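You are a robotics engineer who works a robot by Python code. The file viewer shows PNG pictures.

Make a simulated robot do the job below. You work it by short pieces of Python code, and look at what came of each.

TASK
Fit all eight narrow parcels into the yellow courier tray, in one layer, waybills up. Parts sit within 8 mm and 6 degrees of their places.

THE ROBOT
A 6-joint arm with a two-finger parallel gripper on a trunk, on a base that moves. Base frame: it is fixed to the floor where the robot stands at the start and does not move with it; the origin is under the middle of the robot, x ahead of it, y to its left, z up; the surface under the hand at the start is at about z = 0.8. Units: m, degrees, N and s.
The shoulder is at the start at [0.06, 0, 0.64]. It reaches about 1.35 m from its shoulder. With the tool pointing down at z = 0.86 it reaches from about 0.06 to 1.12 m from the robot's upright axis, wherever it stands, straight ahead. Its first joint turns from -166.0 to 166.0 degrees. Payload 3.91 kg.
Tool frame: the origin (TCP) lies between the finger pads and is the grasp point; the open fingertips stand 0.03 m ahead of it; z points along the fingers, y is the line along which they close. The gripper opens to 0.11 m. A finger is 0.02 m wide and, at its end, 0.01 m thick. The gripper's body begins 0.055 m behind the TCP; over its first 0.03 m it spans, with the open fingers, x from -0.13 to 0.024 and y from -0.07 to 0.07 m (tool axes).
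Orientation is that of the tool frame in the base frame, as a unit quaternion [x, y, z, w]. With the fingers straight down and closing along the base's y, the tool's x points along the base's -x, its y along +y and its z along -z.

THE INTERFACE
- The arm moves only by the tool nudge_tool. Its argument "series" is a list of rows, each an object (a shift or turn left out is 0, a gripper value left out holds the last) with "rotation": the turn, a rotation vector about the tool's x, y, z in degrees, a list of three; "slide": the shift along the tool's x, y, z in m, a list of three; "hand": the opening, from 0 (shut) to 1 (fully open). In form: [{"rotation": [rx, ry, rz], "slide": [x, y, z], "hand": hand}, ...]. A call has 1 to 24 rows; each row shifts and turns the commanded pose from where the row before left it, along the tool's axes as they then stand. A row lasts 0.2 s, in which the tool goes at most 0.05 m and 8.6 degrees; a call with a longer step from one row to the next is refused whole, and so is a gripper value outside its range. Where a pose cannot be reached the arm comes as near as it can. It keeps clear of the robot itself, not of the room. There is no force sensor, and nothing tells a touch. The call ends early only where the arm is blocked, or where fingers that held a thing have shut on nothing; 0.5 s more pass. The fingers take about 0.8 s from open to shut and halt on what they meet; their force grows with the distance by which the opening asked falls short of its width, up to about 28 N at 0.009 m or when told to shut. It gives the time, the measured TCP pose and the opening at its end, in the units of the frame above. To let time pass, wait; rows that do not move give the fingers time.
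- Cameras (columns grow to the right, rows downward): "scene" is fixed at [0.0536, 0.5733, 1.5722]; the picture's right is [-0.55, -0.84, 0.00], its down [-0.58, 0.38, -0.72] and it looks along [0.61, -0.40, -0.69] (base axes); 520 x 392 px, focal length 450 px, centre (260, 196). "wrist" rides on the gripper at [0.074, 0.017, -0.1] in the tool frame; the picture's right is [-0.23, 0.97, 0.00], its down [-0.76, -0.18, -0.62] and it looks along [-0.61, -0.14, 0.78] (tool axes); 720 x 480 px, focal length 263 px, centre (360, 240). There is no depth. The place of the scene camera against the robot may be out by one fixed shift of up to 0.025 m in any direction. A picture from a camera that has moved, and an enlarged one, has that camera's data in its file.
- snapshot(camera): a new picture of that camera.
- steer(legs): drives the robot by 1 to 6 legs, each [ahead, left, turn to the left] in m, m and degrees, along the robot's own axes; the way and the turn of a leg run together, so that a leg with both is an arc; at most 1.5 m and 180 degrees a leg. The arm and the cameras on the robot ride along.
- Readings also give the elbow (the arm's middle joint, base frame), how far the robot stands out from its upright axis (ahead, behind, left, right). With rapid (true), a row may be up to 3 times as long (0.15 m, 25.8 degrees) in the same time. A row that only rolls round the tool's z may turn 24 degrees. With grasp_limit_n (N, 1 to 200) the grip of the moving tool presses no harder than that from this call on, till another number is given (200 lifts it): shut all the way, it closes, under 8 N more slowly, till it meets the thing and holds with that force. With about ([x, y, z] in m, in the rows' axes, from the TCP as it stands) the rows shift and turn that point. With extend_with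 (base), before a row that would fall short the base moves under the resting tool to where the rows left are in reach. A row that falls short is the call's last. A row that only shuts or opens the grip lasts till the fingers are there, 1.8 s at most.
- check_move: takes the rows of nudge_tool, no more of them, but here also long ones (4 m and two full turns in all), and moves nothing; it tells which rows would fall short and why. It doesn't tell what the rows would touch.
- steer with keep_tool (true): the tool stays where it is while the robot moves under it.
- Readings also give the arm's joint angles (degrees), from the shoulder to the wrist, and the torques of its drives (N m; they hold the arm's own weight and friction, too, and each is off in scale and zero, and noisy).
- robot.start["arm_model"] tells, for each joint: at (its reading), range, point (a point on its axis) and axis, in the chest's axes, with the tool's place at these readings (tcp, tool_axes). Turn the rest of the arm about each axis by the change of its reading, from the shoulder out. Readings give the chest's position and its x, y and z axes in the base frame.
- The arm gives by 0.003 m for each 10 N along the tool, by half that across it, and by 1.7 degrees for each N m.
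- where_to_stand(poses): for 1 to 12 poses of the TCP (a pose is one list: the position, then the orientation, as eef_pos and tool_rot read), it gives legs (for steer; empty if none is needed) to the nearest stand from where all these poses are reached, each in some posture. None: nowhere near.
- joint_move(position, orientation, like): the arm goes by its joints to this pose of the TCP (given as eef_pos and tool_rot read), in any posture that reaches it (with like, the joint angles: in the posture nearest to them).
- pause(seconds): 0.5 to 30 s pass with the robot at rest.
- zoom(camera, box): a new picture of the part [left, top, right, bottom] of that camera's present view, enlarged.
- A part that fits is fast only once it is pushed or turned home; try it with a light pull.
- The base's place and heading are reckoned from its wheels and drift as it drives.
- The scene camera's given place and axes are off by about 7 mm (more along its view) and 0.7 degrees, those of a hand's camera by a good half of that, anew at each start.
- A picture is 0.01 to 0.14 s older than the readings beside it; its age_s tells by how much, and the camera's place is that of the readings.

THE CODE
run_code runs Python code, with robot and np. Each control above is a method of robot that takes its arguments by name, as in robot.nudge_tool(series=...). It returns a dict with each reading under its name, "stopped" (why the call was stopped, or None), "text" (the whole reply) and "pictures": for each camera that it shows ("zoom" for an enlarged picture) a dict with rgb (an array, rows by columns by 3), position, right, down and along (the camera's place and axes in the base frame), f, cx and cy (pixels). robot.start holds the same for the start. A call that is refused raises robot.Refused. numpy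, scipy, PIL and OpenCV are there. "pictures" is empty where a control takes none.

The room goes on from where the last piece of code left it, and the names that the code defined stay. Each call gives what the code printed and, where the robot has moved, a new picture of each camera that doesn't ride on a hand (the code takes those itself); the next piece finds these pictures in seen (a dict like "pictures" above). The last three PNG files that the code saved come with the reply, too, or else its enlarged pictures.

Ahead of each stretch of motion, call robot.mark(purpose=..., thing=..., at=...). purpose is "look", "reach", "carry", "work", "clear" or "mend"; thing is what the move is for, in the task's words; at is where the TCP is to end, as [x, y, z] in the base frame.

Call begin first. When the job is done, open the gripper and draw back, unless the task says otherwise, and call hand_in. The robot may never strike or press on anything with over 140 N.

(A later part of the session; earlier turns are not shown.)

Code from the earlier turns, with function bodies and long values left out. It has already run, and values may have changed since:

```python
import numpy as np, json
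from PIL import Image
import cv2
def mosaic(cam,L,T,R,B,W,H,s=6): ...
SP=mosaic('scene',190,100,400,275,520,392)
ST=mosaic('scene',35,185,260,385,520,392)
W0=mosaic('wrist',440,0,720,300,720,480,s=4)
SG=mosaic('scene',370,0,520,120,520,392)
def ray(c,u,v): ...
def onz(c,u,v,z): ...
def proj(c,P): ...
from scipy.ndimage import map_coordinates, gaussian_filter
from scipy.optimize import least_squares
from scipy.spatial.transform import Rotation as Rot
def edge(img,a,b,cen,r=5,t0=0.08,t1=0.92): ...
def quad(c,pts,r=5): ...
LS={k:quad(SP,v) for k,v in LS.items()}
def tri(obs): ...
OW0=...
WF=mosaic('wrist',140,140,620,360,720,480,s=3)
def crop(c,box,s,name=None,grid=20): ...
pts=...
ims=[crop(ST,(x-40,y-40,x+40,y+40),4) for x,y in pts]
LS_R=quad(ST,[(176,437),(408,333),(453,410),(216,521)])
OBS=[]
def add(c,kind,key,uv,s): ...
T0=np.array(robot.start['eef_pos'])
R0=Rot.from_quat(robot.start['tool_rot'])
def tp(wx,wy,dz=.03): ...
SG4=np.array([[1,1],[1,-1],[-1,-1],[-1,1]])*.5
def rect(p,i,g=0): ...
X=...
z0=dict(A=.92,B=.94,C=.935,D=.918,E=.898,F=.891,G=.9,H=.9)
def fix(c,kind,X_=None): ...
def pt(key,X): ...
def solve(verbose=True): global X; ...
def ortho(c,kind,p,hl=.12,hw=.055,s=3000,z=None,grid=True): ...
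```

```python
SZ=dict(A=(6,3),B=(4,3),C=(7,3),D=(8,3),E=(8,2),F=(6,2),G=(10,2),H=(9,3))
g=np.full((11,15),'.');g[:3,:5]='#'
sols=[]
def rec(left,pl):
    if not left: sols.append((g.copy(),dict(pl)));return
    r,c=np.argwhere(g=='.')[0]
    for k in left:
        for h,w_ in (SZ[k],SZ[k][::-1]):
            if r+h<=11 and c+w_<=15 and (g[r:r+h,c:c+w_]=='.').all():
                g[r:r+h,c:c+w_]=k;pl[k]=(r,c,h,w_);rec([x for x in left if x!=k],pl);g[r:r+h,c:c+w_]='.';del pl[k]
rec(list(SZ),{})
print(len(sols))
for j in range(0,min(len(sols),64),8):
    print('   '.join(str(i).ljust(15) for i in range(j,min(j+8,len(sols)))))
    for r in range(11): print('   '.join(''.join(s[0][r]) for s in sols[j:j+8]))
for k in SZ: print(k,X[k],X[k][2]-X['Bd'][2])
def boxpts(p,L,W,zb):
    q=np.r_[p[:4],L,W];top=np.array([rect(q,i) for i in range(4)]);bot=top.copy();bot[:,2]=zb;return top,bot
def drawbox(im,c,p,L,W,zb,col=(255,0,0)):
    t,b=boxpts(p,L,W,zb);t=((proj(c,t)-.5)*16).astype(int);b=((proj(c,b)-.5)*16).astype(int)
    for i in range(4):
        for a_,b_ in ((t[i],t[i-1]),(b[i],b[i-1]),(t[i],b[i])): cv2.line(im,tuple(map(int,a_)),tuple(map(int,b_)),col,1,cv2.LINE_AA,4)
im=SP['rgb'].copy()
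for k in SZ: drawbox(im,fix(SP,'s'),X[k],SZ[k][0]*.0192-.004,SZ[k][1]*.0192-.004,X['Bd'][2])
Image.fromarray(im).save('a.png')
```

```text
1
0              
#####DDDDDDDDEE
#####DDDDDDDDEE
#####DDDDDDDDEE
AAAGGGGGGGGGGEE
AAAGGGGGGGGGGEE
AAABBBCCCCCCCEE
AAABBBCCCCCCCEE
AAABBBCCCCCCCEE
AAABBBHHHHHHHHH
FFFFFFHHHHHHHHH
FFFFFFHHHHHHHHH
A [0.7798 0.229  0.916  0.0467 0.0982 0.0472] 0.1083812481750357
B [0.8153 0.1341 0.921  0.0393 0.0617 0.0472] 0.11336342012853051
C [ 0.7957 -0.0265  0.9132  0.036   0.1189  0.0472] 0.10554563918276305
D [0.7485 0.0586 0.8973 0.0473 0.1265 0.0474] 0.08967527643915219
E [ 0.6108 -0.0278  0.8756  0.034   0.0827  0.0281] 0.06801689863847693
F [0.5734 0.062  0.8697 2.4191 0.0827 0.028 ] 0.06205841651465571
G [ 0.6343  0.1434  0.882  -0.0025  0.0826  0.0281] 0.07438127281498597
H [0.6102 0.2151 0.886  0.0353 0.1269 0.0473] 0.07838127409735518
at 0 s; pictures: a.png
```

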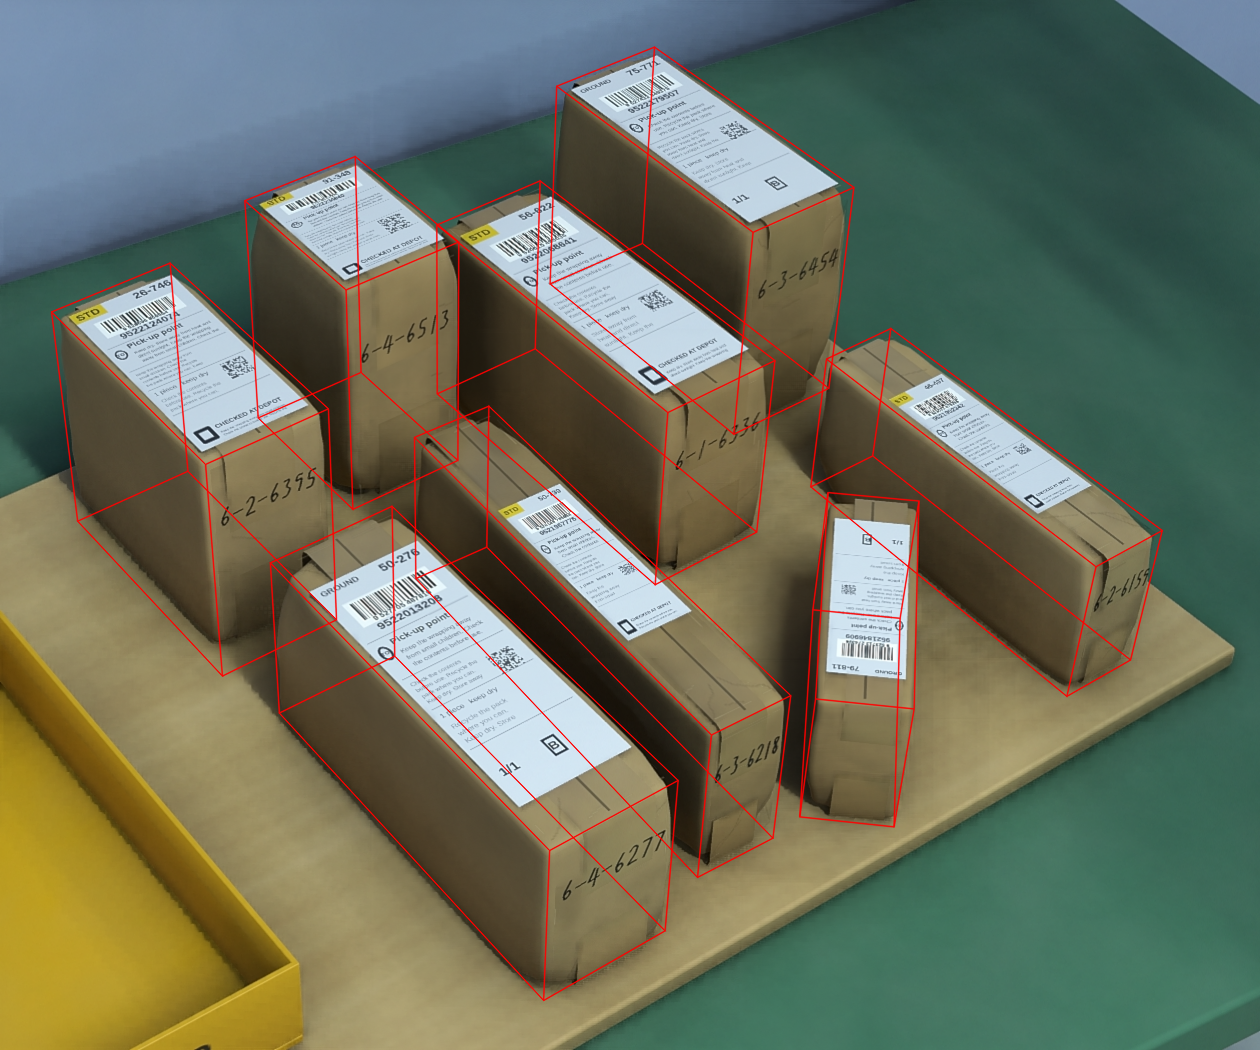

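```python
PL=sols[0][1]
RD=Rot.from_quat([0,1,0,0])
def Rz(yaw): return Rot.from_rotvec([0,0,yaw])*RD
cmdP=T0.copy();cmdR=R0;last=robot.start;cmdH=1.0
def yawof(R): 
    v=R.apply([-1,0,0]);return np.arctan2(v[1],v[0])
def mkrows(poses,hands=None):
    rows=[];p,R=cmdP,cmdR
    for j,(q,Q) in enumerate(poses):
        r=dict(slide=R.inv().apply(q-p).tolist(),rotation=np.degrees((R.inv()*Q).as_rotvec()).tolist())
        if hands is not None and hands[j] is not None: r['hand']=float(hands[j])
        rows.append(r);p,R=q,Q
    return rows
def run(poses,hands=None,**kw):
    global cmdP,cmdR,last,cmdH
    last=robot.nudge_tool(series=mkrows(poses,hands),**kw)
    cmdP,cmdR=np.array(poses[-1][0]),poses[-1][1]
    if hands is not None and hands[-1] is not None: cmdH=hands[-1]
    print('rows',len(poses),'t',last['time_s'],'stopped',last['stopped'],'pos',last['eef_pos'],'err mm',((np.array(last['eef_pos'])-cmdP)*1000).round(1),'rot err',np.degrees((Rot.from_quat(last['tool_rot'])*cmdR.inv()).as_rotvec()).round(2),'w',last['width'])
    return last
def path(wps,R1,step=.04,rad=.05,rot=(0,1),nmin=2,dstep=8.0):
    W=[cmdP.copy()]+[np.array(w,float) for w in wps];pts=[W[0]]
    for i in range(1,len(W)-1):
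        a,b,c=W[i-1],W[i],W[i+1];la,lc=np.linalg.norm(a-b),np.linalg.norm(c-b)
        p0=b+(a-b)/la*min(rad,la*.5);p2=b+(c-b)/lc*min(rad,lc*(.5 if i<len(W)-2 else .9))
        pts+=[(1-t)**2*p0+2*t*(1-t)*b+t*t*p2 for t in np.linspace(0,1,15)]
    pts=np.array(pts+[W[-1]]);s=np.r_[0,np.cumsum(np.linalg.norm(np.diff(pts,axis=0),axis=1)+1e-9)]
    rv=(R1*cmdR.inv()).as_rotvec()
    u=np.linspace(0,1,401);fr=np.clip((u-rot[0])/(rot[1]-rot[0]),0,1)
    cost=np.maximum(np.diff(u)*s[-1]/step,np.diff(fr)*np.degrees(np.linalg.norm(rv))/dstep)+1e-9;cs=np.r_[0,np.cumsum(cost)]
    n=nmin
    while True:
        v=np.minimum(1,np.minimum(np.arange(1,n+1),np.arange(n,0,-1))/2.6)
        if v.sum()>=cs[-1]:break
        n+=1
    uu=np.interp(np.cumsum(v)/v.sum()*cs[-1],cs,u)
    return [(np.array([np.interp(x*s[-1],s,pts[:,i]) for i in range(3)]),Rot.from_rotvec(rv*np.interp(x,u,fr))*cmdR) for x in uu]
def go(wps,R1,hand=None,hspan=(0,.7),**kw):
    ps=path(wps,R1,**kw);n=len(ps)
    hs=None if hand is None else [cmdH+(hand/.11-cmdH)*np.clip(((j+1)/n-hspan[0])/(hspan[1]-hspan[0]),0,1) for j in range(n)]
    return run(ps,hs)
e=X['E']
robot.mark(purpose='reach',thing='narrow parcel 46-497',at=[float(e[0]),float(e[1]),float(e[2]+.01)])
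r=go([[e[0],e[1],.99]],Rz(e[3]),hand=.06)
print(r['text'],r['pictures'].keys())
w=robot.snapshot(camera='wrist')['pictures']['wrist']
def overlay(c,kind,keys,s=2):
    im=cv2.resize(c['rgb'],None,fx=s,fy=s,interpolation=cv2.INTER_CUBIC);cc=fix(c,kind)
    for k in keys:
        P=np.array([pt((k,i),X) for i in range(4)])
        if ((P-cc['position'])@cc['along']).min()<.02: continue
        cv2.polylines(im,[((proj(cc,P)*s-.5)*16).astype(np.int32)],True,(255,0,0),1,cv2.LINE_AA,4)
    return im
Image.fromarray(overlay(w,'w',list(SZ))).save('a.png')
```

```text
rows 7 t 2.7 stopped None pos [0.6099, -0.0261, 0.992] err mm [-0.9  1.7  2. ] rot err [-0.23 -0.    0.  ] w 0.06
time_s: 2.7
eef_pos: [0.6099, -0.0261, 0.992]
tool_rot: [-0.017, 1.0, -0.002, 0.0]
width: 0.06
joint angles: [2.7, -4.5, 0.0, 103.1, -0.1, 81.2, -4.6]
joint torques: [0.74, -19.5, -2.51, -21.05, 0.21, -0.05, 0.01]
elbow: [0.0613, 0.0037, 1.2343]
joints allow a turn about the tool's z of: [170.0, -160.0]
robot x, y, heading: [0.0015, 0.0003, 0.1]
stands out: [0.74, 0.305, 0.305, 0.305]
chest position: [0.0618, -0.0005, 0.64]
chest axes: [[1.0, 0.0, -0.0026], [0.0, 1.0, 0.0001], [0.0026, -0.0001, 1.0]] dict_keys([])
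at 3 s; pictures: scene, a.png
```

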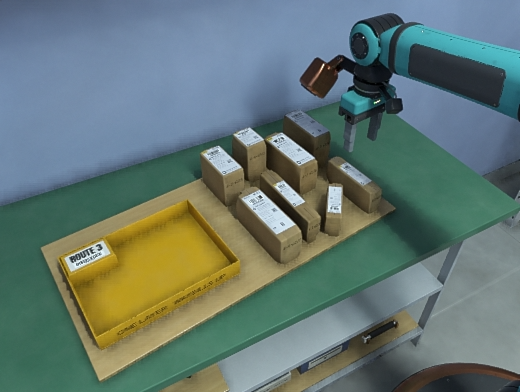

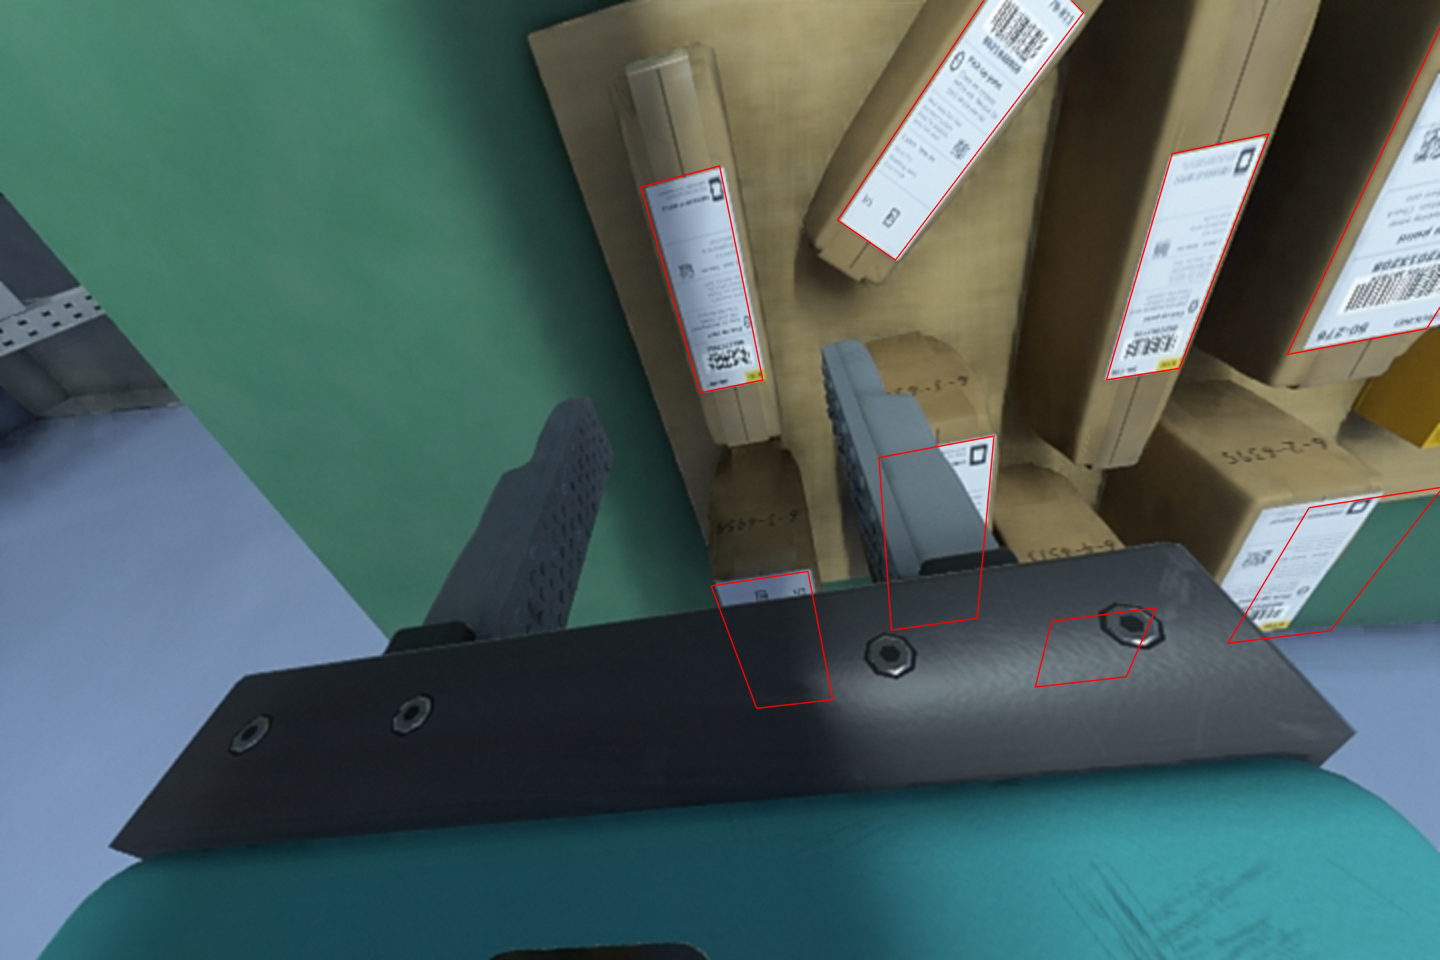

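```python
w0=robot.start['pictures']['wrist']
def camM(c):
    M=np.stack([c['right'],c['down'],c['along']],1);U,_,V=np.linalg.svd(M);return U@V
for c,rd,cp,cr in ((w0,robot.start,T0,R0),(w,r,cmdP,cmdR)):
    Rr=Rot.from_quat(rd['tool_rot'])
    print('vs reading',Rr.inv().apply(c['position']-rd['eef_pos']),np.degrees(Rot.from_matrix(Rr.inv().as_matrix()@camM(c)).as_rotvec()))
    print('vs command',cr.inv().apply(c['position']-cp),np.degrees(Rot.from_matrix(cr.inv().as_matrix()@camM(c)).as_rotvec()))
AM=robot.start['arm_model']
def fk(rd):
    p=np.array(AM['tcp']);M=np.array(AM['tool_axes']).T
    for j in range(6,-1,-1):
        if j==2:continue
        Rj=Rot.from_rotvec(np.array(AM['axis'][j])*np.radians(rd['joint angles'][j]-AM['at'][j]));p=Rj.apply(p-AM['point'][j])+AM['point'][j];M=Rj.as_matrix()@M
    C=np.array(rd['chest axes']).T
    return C@p+rd['chest position'],np.degrees((Rot.from_matrix(C@M)*RD.inv()).as_rotvec())
print(fk(robot.start),T0);print(fk(r),r['eef_pos'],cmdP)
W1=mosaic('wrist',240,0,720,330,720,480,s=3)
Image.fromarray(W1['rgb']).save('a.png')
SG1=mosaic('scene',310,80,410,170,520,392)
Image.fromarray(crop(SG1,(150,250,480,470),3)).save('b.png')
```

```text
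vs reading [ 0.0753  0.0187 -0.0998] [-27.5556 -34.592   98.8301]
vs command [ 0.0753  0.0187 -0.0998] [-27.5556 -34.592   98.8301]
vs reading [ 0.0737  0.019  -0.0983] [-27.5057 -34.3555  98.8601]
vs command [ 0.0745  0.0211 -0.1002] [-27.3416 -34.5436  98.7725]
(array([ 0.5828, -0.217 ,  1.0648]), array([-0.0414, -0.0897, -0.0038])) [ 0.5861 -0.2176  1.0617]
(array([ 0.6077, -0.026 ,  0.9942]), array([-0.1496, -0.197 ,  1.9116])) [0.6099, -0.0261, 0.992] [ 0.6108 -0.0278  0.99  ]
788.6 (480, 720, 3) 3 3
2700.8 (392, 520, 3) 2 2
at 3 s; pictures: a.png, b.png
```

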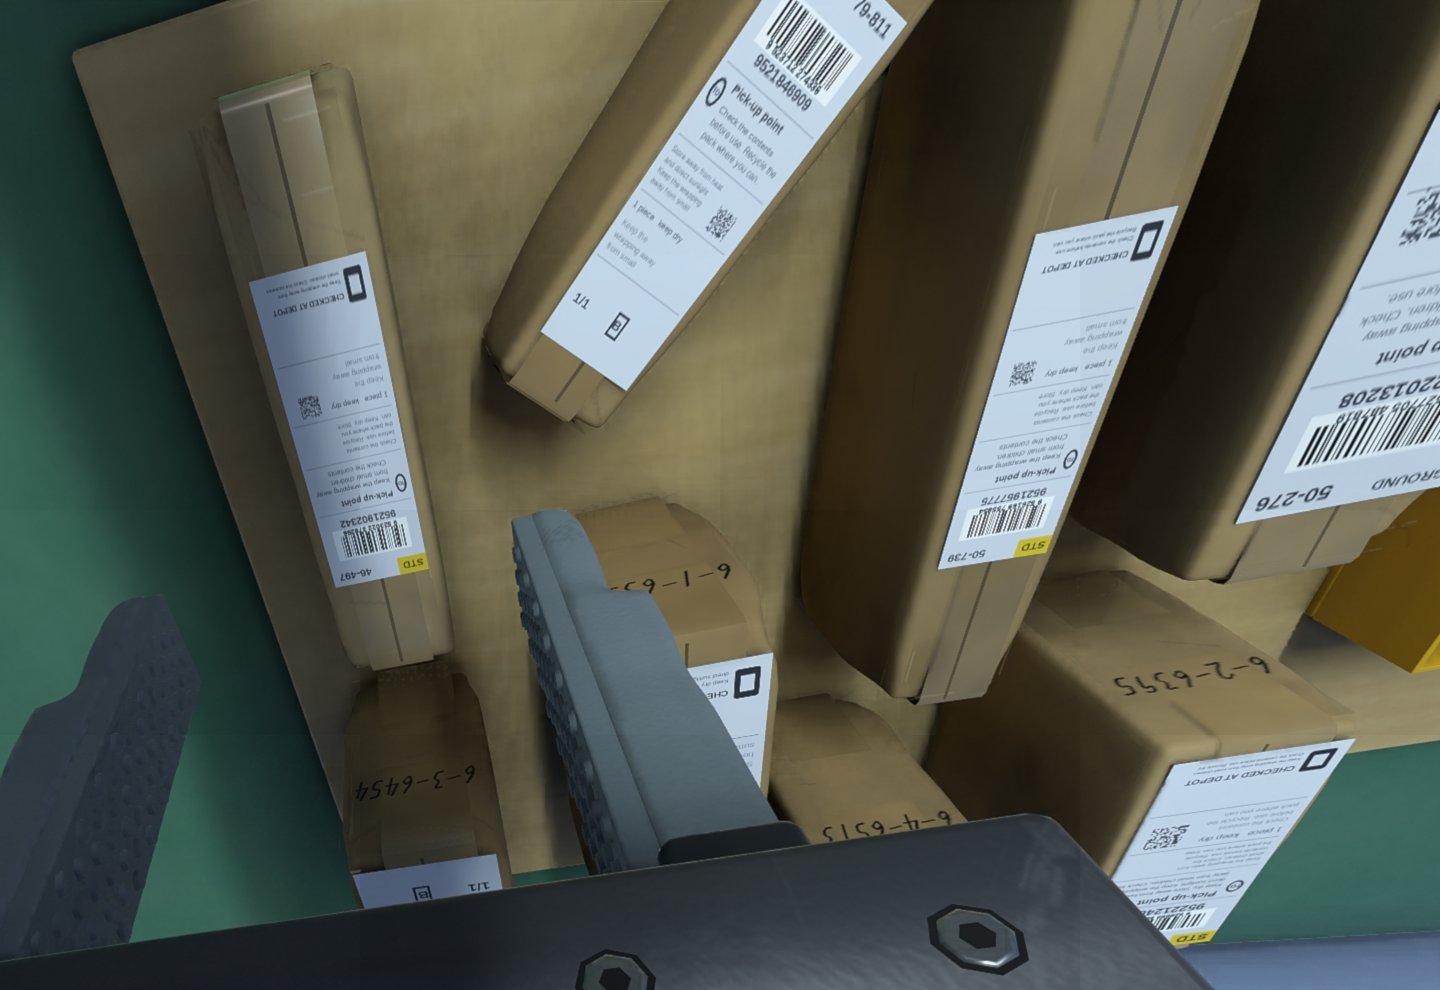

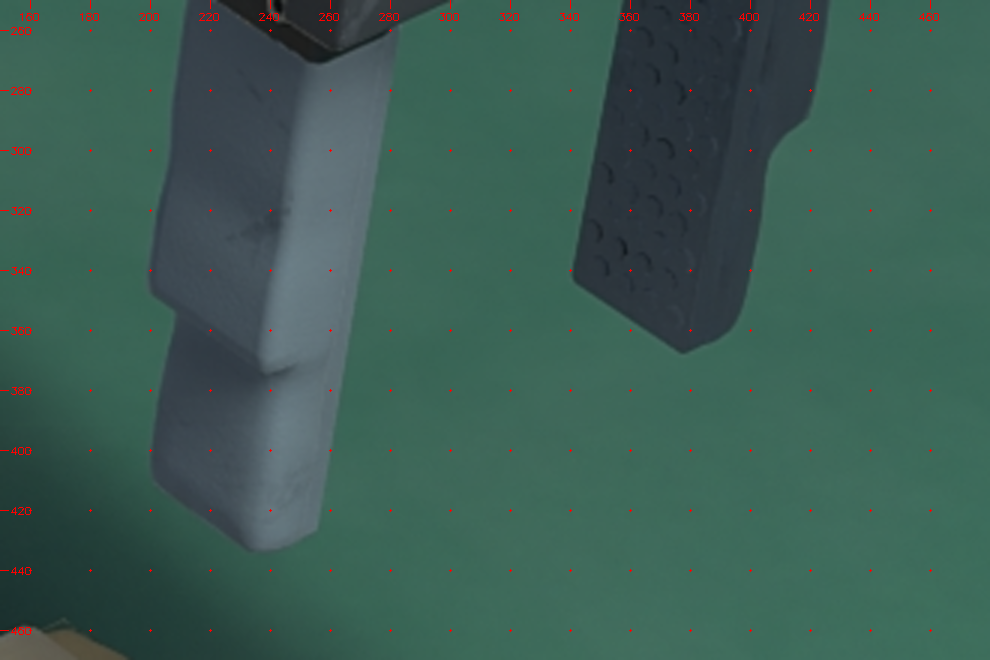

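```python
MNOM=Rot.from_rotvec(np.radians([-27.53,-34.47,98.84])).as_matrix()
Mq=np.array([[-.23,.97,0],[-.76,-.18,-.62],[-.61,-.14,.78]]).T
print(MNOM.T)
CN=np.array([.074,.017,-.1])
STN=[];OB=[]
V={'s':np.r_[X['s'],0],'w':np.r_[X['w'],0],'T':X['T'].copy(),'Bd':X['Bd'].copy(),'R':X['R'][:4].copy(),'dR':X['R'][4:6].copy(),'fg':np.array([.0095,0.,.03])}
for k in SZ: V[k]=X[k][:4].copy();V['d'+k]=X[k][4:6].copy()
V['A'][:3]=onz(fix(SP,'s'),*proj(fix(SP,'s'),X['A'][:3]),.903)
def station(rd,c):
    Rc=camM(c)@MNOM.T
    STN.append(dict(p=np.array(rd['eef_pos']),R=Rot.from_quat(rd['tool_rot']).as_matrix(),pc=c['position']-Rc@CN,Rc=Rc,w=rd['width'],cmdP=cmdP.copy(),cmdR=cmdR))
    V['st%d'%(len(STN)-1)]=np.zeros(6);return len(STN)-1
station(robot.start,w0);STN[0].update(cmdP=T0,cmdR=R0);station(r,w)
rod=lambda v:cv2.Rodrigues(np.array(v,float))[0]
def tool(j,Y=None):
    v=(Y or V)['st%d'%j];return STN[j]['pc']+v[:3],rod(v[3:])@STN[j]['Rc']
MS=camM(SP)
def campose(j,Y=None):
    Y=Y or V
    if j=='s': v=Y['s'];return SP['position']+MS@v[:3],MS@rod(v[3:6]),1+v[6]
    p,R=tool(j,Y);v=Y['w'];return p+R@(CN+MNOM@v[:3]),R@MNOM@rod(v[3:6]),1+v[6]
def cam(c,j,Y=None):
    p,M,k=campose(j,Y);return dict(rgb=c.get('rgb'),position=p,right=M[:,0],down=M[:,1],along=M[:,2],f=c['f']*k,cx=c['cx'],cy=c['cy'])
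def pt2(key,Y=None):
    Y=Y or V;k,i=key[:2]
    if k=='fg':
        p,R=tool(i,Y);f=Y['fg'];return p+R@[key[2]*f[0],key[3]*(STN[i]['w']/2+f[1]),f[2]]
    if k=='Ti':return rect(Y['T'],i)
    if k=='To':return rect(Y['T'],i,Y['T'][6])
    if k=='Tb':
        q=rect(Y['T'],i,Y['T'][6]);q[2]=Y['Bd'][2];return q
    if k=='Bd':return rect(Y[k],i)
    return rect(np.concatenate([Y[k][:4],Y['d'+k[0]]]),i)
def addp(c,j,key,uv,s): OB.append((j,'p',key,(np.array(uv,float)-[c['cx'],c['cy']])/c['f'],s/c['f']))
def addl(c,j,key,uv2,s): OB.append((j,'l',key,(np.array(uv2,float)-[c['cx'],c['cy']])/c['f'],s/c['f']))
for c,kind,key,uv,s in OBS:
    if key[0]!='fix': addp(c,'s' if kind=='s' else 0,key,uv,s)
for uv,a,b in [((316,629),1,1),((481,519),-1,-1),((523,541),1,-1)]: addp(SG,'s',('fg',0,a,b),uv,2)
for uv,a,b in [((255.5,426.5),1,1),((340,342.5),-1,-1),((378,368),1,-1)]: addp(SG1,'s',('fg',1,a,b),uv,1.5)
for uv,a,b in [((967,64),1,1),((967,175),-1,1),((332,201),1,-1),((380,284),-1,-1)]: addp(WF,0,('fg',0,a,b),uv,3)
for uv,a,b in [((511,517),1,1),((162,595),1,-1),((201,684),-1,-1)]: addp(W1,1,('fg',1,a,b),uv,3)
addp(W1,1,('Bd',2),(71,53),2);addp(W1,1,('A',2),(1174,766),1.5);addp(W1,1,('A',3),(1355,739),1.5)
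def findedges(c,Q,r=6,minn=10):
    # Q: predicted 4x2 corners -> {edge i (corner i..i+1): 2 end points}
    if 'g' not in c:
        f=c['rgb'].astype(np.float32);c['g']=cv2.GaussianBlur(f[...,1]*.5+f[...,2]*.5,(0,0),.7);c['fs']=cv2.GaussianBlur(f,(0,0),1.0)
    img=c['g'];H_,W_=img.shape;out={};cen=Q.mean(0);s=np.arange(-r,r+.01,.25)
    for i in range(4):
        a,b=Q[i],Q[(i+1)%4];L=np.linalg.norm(b-a);d=(b-a)/L;n=np.array([-d[1],d[0]])
        if n@(a-cen)<0:n=-n
        pts=[]
        for t in np.arange(4,min(L-4,4000),2.):
            p=a+d*t
            if not(r+6<p[0]<W_-r-6 and r+6<p[1]<H_-r-6):continue
            q=p+s[:,None]*n;g_=gaussian_filter(-np.gradient(map_coordinates(img,[q[:,1]-.5,q[:,0]-.5],order=1)),2);m=g_.argmax()
            if not(0<m<len(s)-1) or g_[m]<2:continue
            e=p+n*s[m];pi=(e-n*2.5).astype(int);po=(e+n*4).astype(int);ci=c['fs'][pi[1],pi[0]];co=c['fs'][po[1],po[0]]
            if ci[2]>ci[0] and ci[2]>85 and ci[2]>co[2]*1.3 and (co[0]>co[2]*.97 or co[1]>co[2]*1.1): pts.append(e)
        if len(pts)<minn:continue
        pts=np.array(pts);rs=np.random.RandomState(0);best=None
        for it in range(80):
            u,v=pts[rs.choice(len(pts),2,replace=False)];nn=np.array([u[1]-v[1],v[0]-u[0]]);nn/=np.linalg.norm(nn)+1e-9;k=np.abs((pts-u)@nn)<.7
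            if best is None or k.sum()>best.sum():best=k
        if best.sum()<max(minn,.45*len(pts)):continue
        q=pts[best];m=q.mean(0);dd=np.linalg.svd(q-m)[2][0];t=(q-m)@dd
        if abs(dd@n)>.15:continue
        out[i]=np.array([m+dd*t.min(),m+dd*t.max()])
    return out
def observe(c,j,keys,r=8,s=.8,name='a.png'):
    cc=cam(c,j);im=c['rgb'].copy();got={}
    for k in keys:
        P_=np.array([pt2((k,i)) for i in range(4)])
        if ((P_-cc['position'])@cc['along']).min()<.02:continue
        Q=proj(cc,P_);E=findedges(c,Q,r);got[k]=list(E)
        cv2.polylines(im,[((Q-.5)*16).astype(np.int32)],True,(255,0,0),1,cv2.LINE_AA,4)
        for i,uv in E.items():
            addl(c,j,(k,i),uv,s);cv2.polylines(im,[((uv-.5)*16).astype(np.int32)],False,(0,255,0),1,cv2.LINE_AA,4)
    if name:Image.fromarray(im).save(name)
    print('edges',j,got)
def ba(show=()):
    global V
    ks=list(V);ns=np.cumsum([0]+[len(V[k]) for k in ks]);un=lambda x:{k:x[ns[j]:ns[j+1]] for j,k in enumerate(ks)}
    def res(x):
        Y=un(x);C={j:campose(j,Y) for j in ['s']+list(range(len(STN)))};pc={};r=[]
        def G(key):
            if key not in pc:pc[key]=pt2(key,Y)
            return pc[key]
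        for j,ty,key,uv,s in OB:
            p,M,kf=C[j];a=(G(key)-p)@M;a=kf*a[:2]/a[2]
            if ty=='p':r.append((a-uv)/s)
            else:
                b=(G((key[0],(key[1]+1)%4))-p)@M;d=kf*b[:2]/b[2]-a;r.append((uv-a)@[-d[1],d[0]]/(s*np.hypot(*d)))
        for j,S in enumerate(STN):
            p,R=tool(j,Y);v=Y['st%d'%j];r+=[v[:3]/.001,v[3:]/.002,(p-S['p'])/.001,cv2.Rodrigues(R@S['R'].T)[0][:,0]/.002]
        r+=[Y['s']/[.016,.016,.016,.01,.01,.01,.004],Y['w']/[.003,.003,.006,.006,.006,.006,.004],(Y['fg']-[.0095,0,.03])/[.0005,.001,.0007],[(Y['R'][2]-Y['T'][2])/.005]]
        r+=[(Y[k][:4]-V[k][:4])/.05 for k in ks if k[0] in SZ and k!='Bd']
        return np.concatenate(r)
    s=least_squares(res,np.concatenate([V[k] for k in ks]),loss='soft_l1',f_scale=1.5,x_scale=.01,max_nfev=15)
    V=un(s.x);sd=un(np.sqrt(np.diag(np.linalg.inv(s.jac.T@s.jac))))
    for k in (ks if show=='all' else show):print(k,V[k],'+-',sd[k][:3])
    r=res(s.x)[:2*len(OB)].reshape(-1,2);print('rms',np.sqrt((r**2).mean()))
    for o,e in zip(OB,r):
        if np.abs(e).max()>3.5:print(o[:3],e.round(1))
ba()
observe(W1,1,'ACDEFGH',r=10)
ba('all')
```

```text
[[-0.228   0.9737 -0.0025]
 [-0.761  -0.1798 -0.6234]
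 [-0.6074 -0.1403  0.7819]]
rms 0.6274600035666896
('s', 'p', ('A', 2)) [-6.   1.4]
edges 1 {'A': [1, 2, 3], 'C': [1, 2, 3], 'D': [2, 3], 'E': [0, 1, 2, 3], 'F': [1, 2, 3], 'G': [0, 1, 2, 3], 'H': [0]}
s [-0.0142  0.0184  0.0059  0.0084 -0.0088  0.002  -0.0001] +- [0.0035 0.0021 0.0064]
w [ 0.0033 -0.0016  0.0081 -0.0016 -0.0036 -0.0038 -0.    ] +- [0.0005 0.0006 0.0012]
T [0.66   0.4717 0.8491 0.0333 0.2158 0.2921 0.0019] +- [0.0022 0.0034 0.0019]
Bd [0.6848 0.282  0.8076 0.0343 0.3604 0.7206] +- [0.0018 0.0024 0.002 ]
R [0.7345 0.5707 0.8491 0.0334] +- [0.0055 0.0039 0.0054]
dR [0.0424 0.0805] +- [0.0005 0.0008]
fg [0.0099 0.0007 0.0299] +- [0.0002 0.0003 0.0007]
A [0.7921 0.2258 0.9058 0.0397] +- [0.0017 0.0021 0.0014]
dA [0.1002 0.0472] +- [0.0008 0.0004]
B [0.8155 0.1362 0.9215 0.0386] +- [0.0017 0.0017 0.0013]
dB [0.062  0.0473] +- [0.0005 0.0004]
C [ 0.7958 -0.0249  0.9135  0.0341] +- [0.0015 0.0011 0.0013]
dC [0.1194 0.0473] +- [0.0008 0.0004]
D [0.7485 0.0605 0.8976 0.0466] +- [0.0013 0.0013 0.0013]
dD [0.127  0.0475] +- [0.0008 0.0004]
E [ 0.6103 -0.0261  0.8756  0.0339] +- [0.0008 0.0009 0.0013]
dE [0.083  0.0281] +- [0.0005 0.0002]
F [0.5728 0.0639 0.8696 2.4186] +- [0.0009 0.0012 0.0014]
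dF [0.0831 0.0281] +- [0.0006 0.0002]
G [ 0.6343  0.1453  0.8817 -0.0044] +- [0.0011 0.0016 0.0014]
dG [0.0831 0.0282] +- [0.0005 0.0002]
H [0.607  0.2195 0.8896 0.0343] +- [0.0018 0.0022 0.0023]
dH [0.1268 0.0472] +- [0.0008 0.0004]
st0 [ 0.0006 -0.0007 -0.0001  0.0001  0.001   0.0003] +- [0.0006 0.0008 0.0006]
st1 [-0.0001 -0.0012  0.0011 -0.0004 -0.001  -0.0002] +- [0.0006 0.0009 0.0007]
rms 0.6258184634736668
('s', 'p', ('A', 2)) [-6.9  2.1]
at 3 s; pictures: a.png
```

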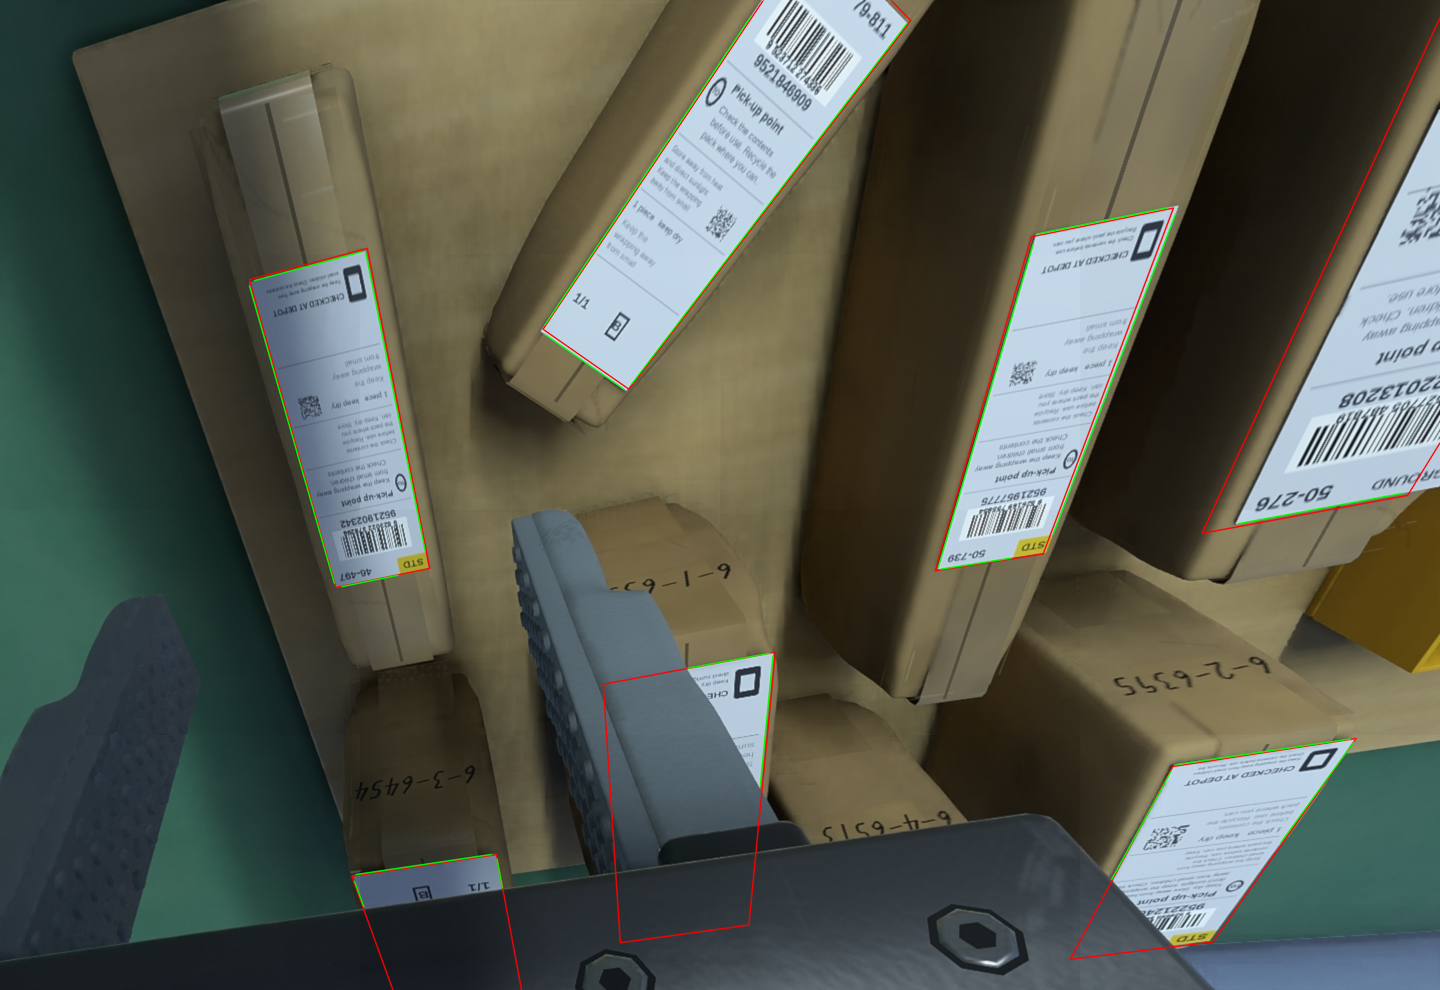

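```python
OB=[o for o in OB if not(o[0]=='s' and o[2][0] in SZ)]
observe(SP,'s','ABCDEFGH',r=5,s=.7,name=None)
observe(W1,1,'H',r=10,name=None)
ba(['E','T'])
for j in range(len(STN)): print(j,tool(j)[0]-STN[j]['cmdP'],np.degrees((Rot.from_matrix(tool(j)[1])*STN[j]['cmdR'].inv()).as_rotvec()))
NAME=dict(A='26-746',B='91-348',C='75-771',D='56-622',E='46-497',F='79-811',G='50-739',H='50-276')
def mark(pu,k,at): robot.mark(purpose=pu,thing='narrow parcel '+NAME[k],at=[round(float(x),4) for x in at])
off=np.mean([tool(j)[0]-STN[j]['cmdP'] for j in (0,1,1)],0)
def grasp(k,depth,yaw,off):
    tgt=V[k][:3]+[0,0,.03-depth];mark('reach',k,tgt)
    ps=path([tgt-off],Rz(yaw),step=.035)
    return run(ps+[ps[-1]],[None]*len(ps)+[0.])
r=grasp('E',.022,V['E'][3],off)
def look():
    c=mosaic('wrist',0,0,720,340,720,480,s=2);j=station(last,dict(c));return c,j
W2,j2=look()
im=W2['rgb'].copy();cc=cam(W2,j2)
for k in 'EFG': cv2.polylines(im,[((proj(cc,np.array([pt2((k,i)) for i in range(4)]))-.5)*16).astype(np.int32)],True,(255,0,0),1,cv2.LINE_AA,4)
Image.fromarray(im).save('a.png');print(STN[j2]['pc']-cmdP)
```

```text
edges s {'A': [0, 1, 2, 3], 'B': [0, 1, 2, 3], 'C': [0, 1, 2, 3], 'D': [0, 1, 2, 3], 'E': [0, 1, 2, 3], 'F': [0, 1, 2, 3], 'G': [0, 1, 2, 3], 'H': [0, 1, 2, 3]}
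edges 1 {'H': [0, 1]}
E [ 0.6102 -0.0262  0.8755  0.034 ] +- [0.0008 0.0009 0.0013]
T [0.6599 0.4718 0.8491 0.0334 0.2158 0.2922 0.0019] +- [0.0022 0.0034 0.0019]
rms 0.2999048744621477
0 [-0.0006  0.0008 -0.0001] [-0.0538 -0.0328 -0.0108]
1 [-0.0008  0.0026  0.0012] [-0.198   0.0251  0.0066]
rows 6 t 4.9 stopped None pos [0.6077, -0.0266, 0.885] err mm [-3.3  1.6  2.3] rot err [-0.   -0.    0.12] w 0.0359
525.7 (480, 720, 3) 3 2
[-0.0028  0.0029  0.0011]
at 5 s; pictures: scene, a.png
```

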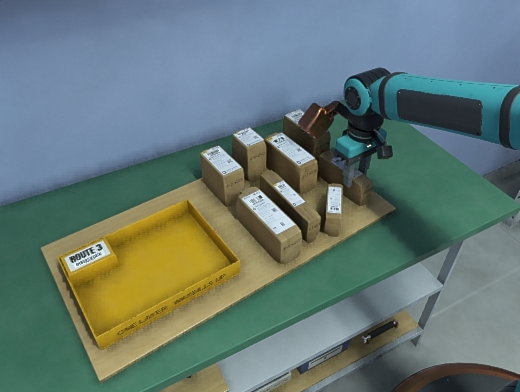

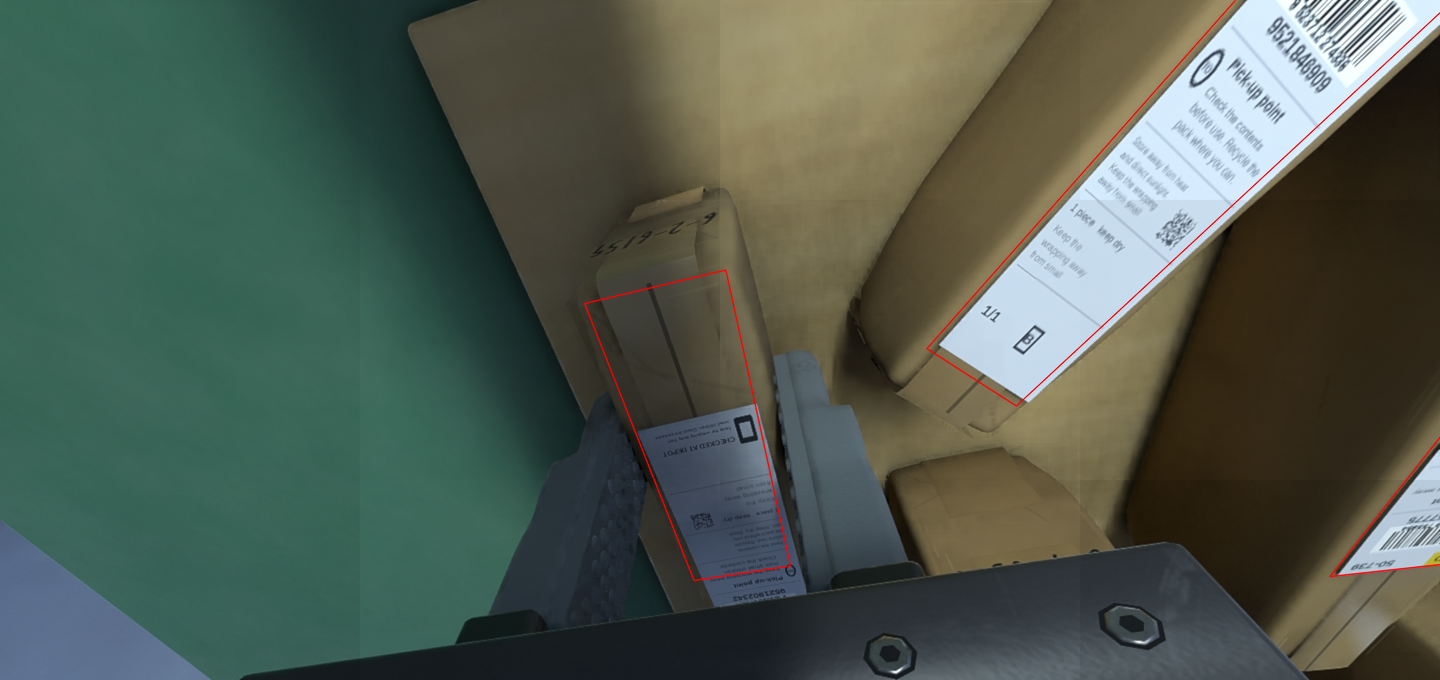

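```python
S2=mosaic('scene',290,100,410,250,520,392)
im=S2['rgb'].copy();drawbox(im,cam(S2,'s'),V['E'],.149,.034,V['Bd'][2]);im=(255*(im/255.)**.7).astype(np.uint8)
Image.fromarray(im).save('a.png');print(r['text'])
```

```text
2700.8 (392, 520, 3) 2 3
time_s: 4.9
eef_pos: [0.6077, -0.0266, 0.885]
tool_rot: [-0.018, 1.0, 0.0, 0.0]
width: 0.0359
joint angles: [2.9, -2.9, 0.0, 112.8, 0.0, 70.0, -4.8]
joint torques: [0.13, -21.45, -1.62, -19.94, 0.27, -0.02, 0.1]
elbow: [0.0766, -0.0004, 1.2329]
joints allow a turn about the tool's z of: [170.0, -160.0]
robot x, y, heading: [0.0015, 0.0003, 0.1]
stands out: [0.739, 0.305, 0.305, 0.305]
chest position: [0.0619, -0.0006, 0.64]
chest axes: [[1.0, 0.0, -0.0027], [0.0, 1.0, 0.0001], [0.0027, -0.0001, 1.0]]
at 5 s; pictures: a.png
```

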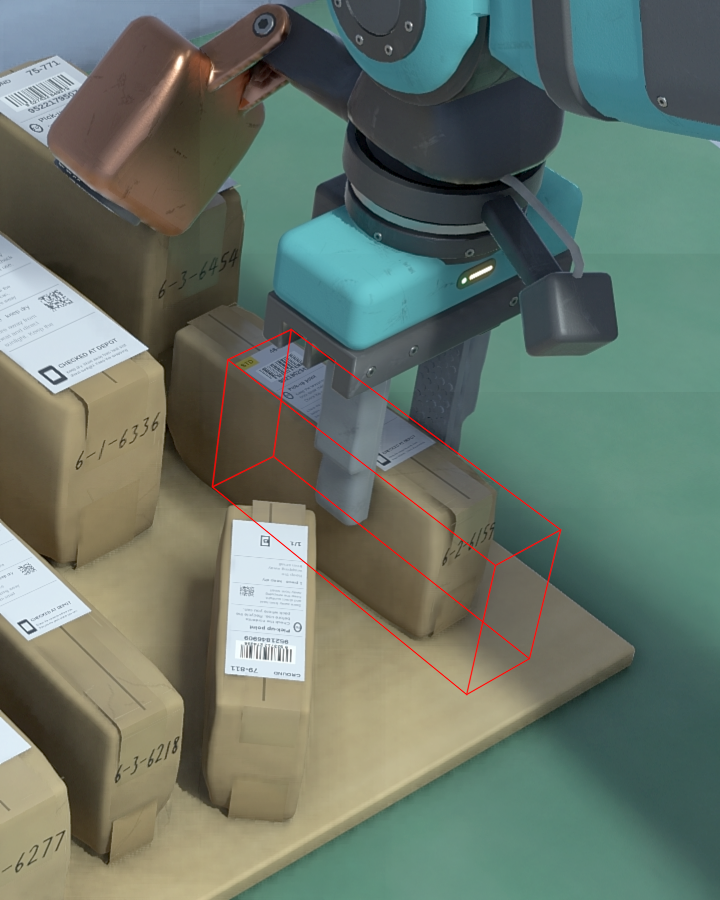

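```python
cc=cam(W2,j2);a_=onz(cc,637,431,V['E'][2]);b_=onz(cc,757,404,V['E'][2]);m_=(a_+b_)/2
V['E2']=V['E'].copy();V['E2'][:2]=m_[:2]+.0415*np.array([np.cos(.034),np.sin(.034)])
observe(W2,j2,['F','G'],r=12,name=None);addp(W2,j2,('Bd',2),(406,24),2)
ba(['st2'])
observe(W2,j2,['E2'],r=12,name='a.png')
observe(S2,'s',['E2','C','D','F'],r=9,name='b.png')
ba(['E','E2','st2','w','T','dE','fg'])
print(tool(j2)[0],tool(j2)[0]-cmdP)
z=robot.zoom(camera='wrist',box=[260,160,460,293])['pictures']['zoom']
Image.fromarray((255*(z['rgb']/255.)**.7).astype(np.uint8)).resize((1440,960)).save('c.png')
```

```text
edges 2 {'F': [1, 2, 3], 'G': [0, 1]}
st2 [ 0.0001 -0.0014  0.0002  0.0006 -0.0016  0.0013] +- [0.0005 0.0006 0.0006]
rms 0.3552787625492123
edges 2 {'E2': [1, 2, 3]}
edges s {'E2': [2, 3], 'C': [3], 'D': [1, 2, 3], 'F': [0, 1, 2, 3]}
E [ 0.6099 -0.0255  0.8758  0.0341] +- [0.0006 0.0006 0.0011]
E2 [ 0.6405 -0.0246  0.8749  0.0743] +- [0.0007 0.0007 0.0012]
st2 [ 0.0001 -0.0014  0.0001  0.0009 -0.0019  0.0013] +- [0.0005 0.0006 0.0006]
w [ 0.0032 -0.0014  0.0087 -0.0001 -0.003  -0.004  -0.0016] +- [0.0004 0.0006 0.0011]
T [0.6594 0.4724 0.8496 0.0332 0.2156 0.2921 0.0019] +- [0.002  0.0024 0.0016]
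dE [0.083  0.0282] +- [0.0004 0.0002]
fg [0.0099 0.0007 0.0299] +- [0.0002 0.0003 0.0007]
rms 0.46093546716247363
[ 0.6082 -0.0268  0.884 ] [-0.0027  0.0014  0.0012]
at 5 s; pictures: a.png, b.png, c.png
```

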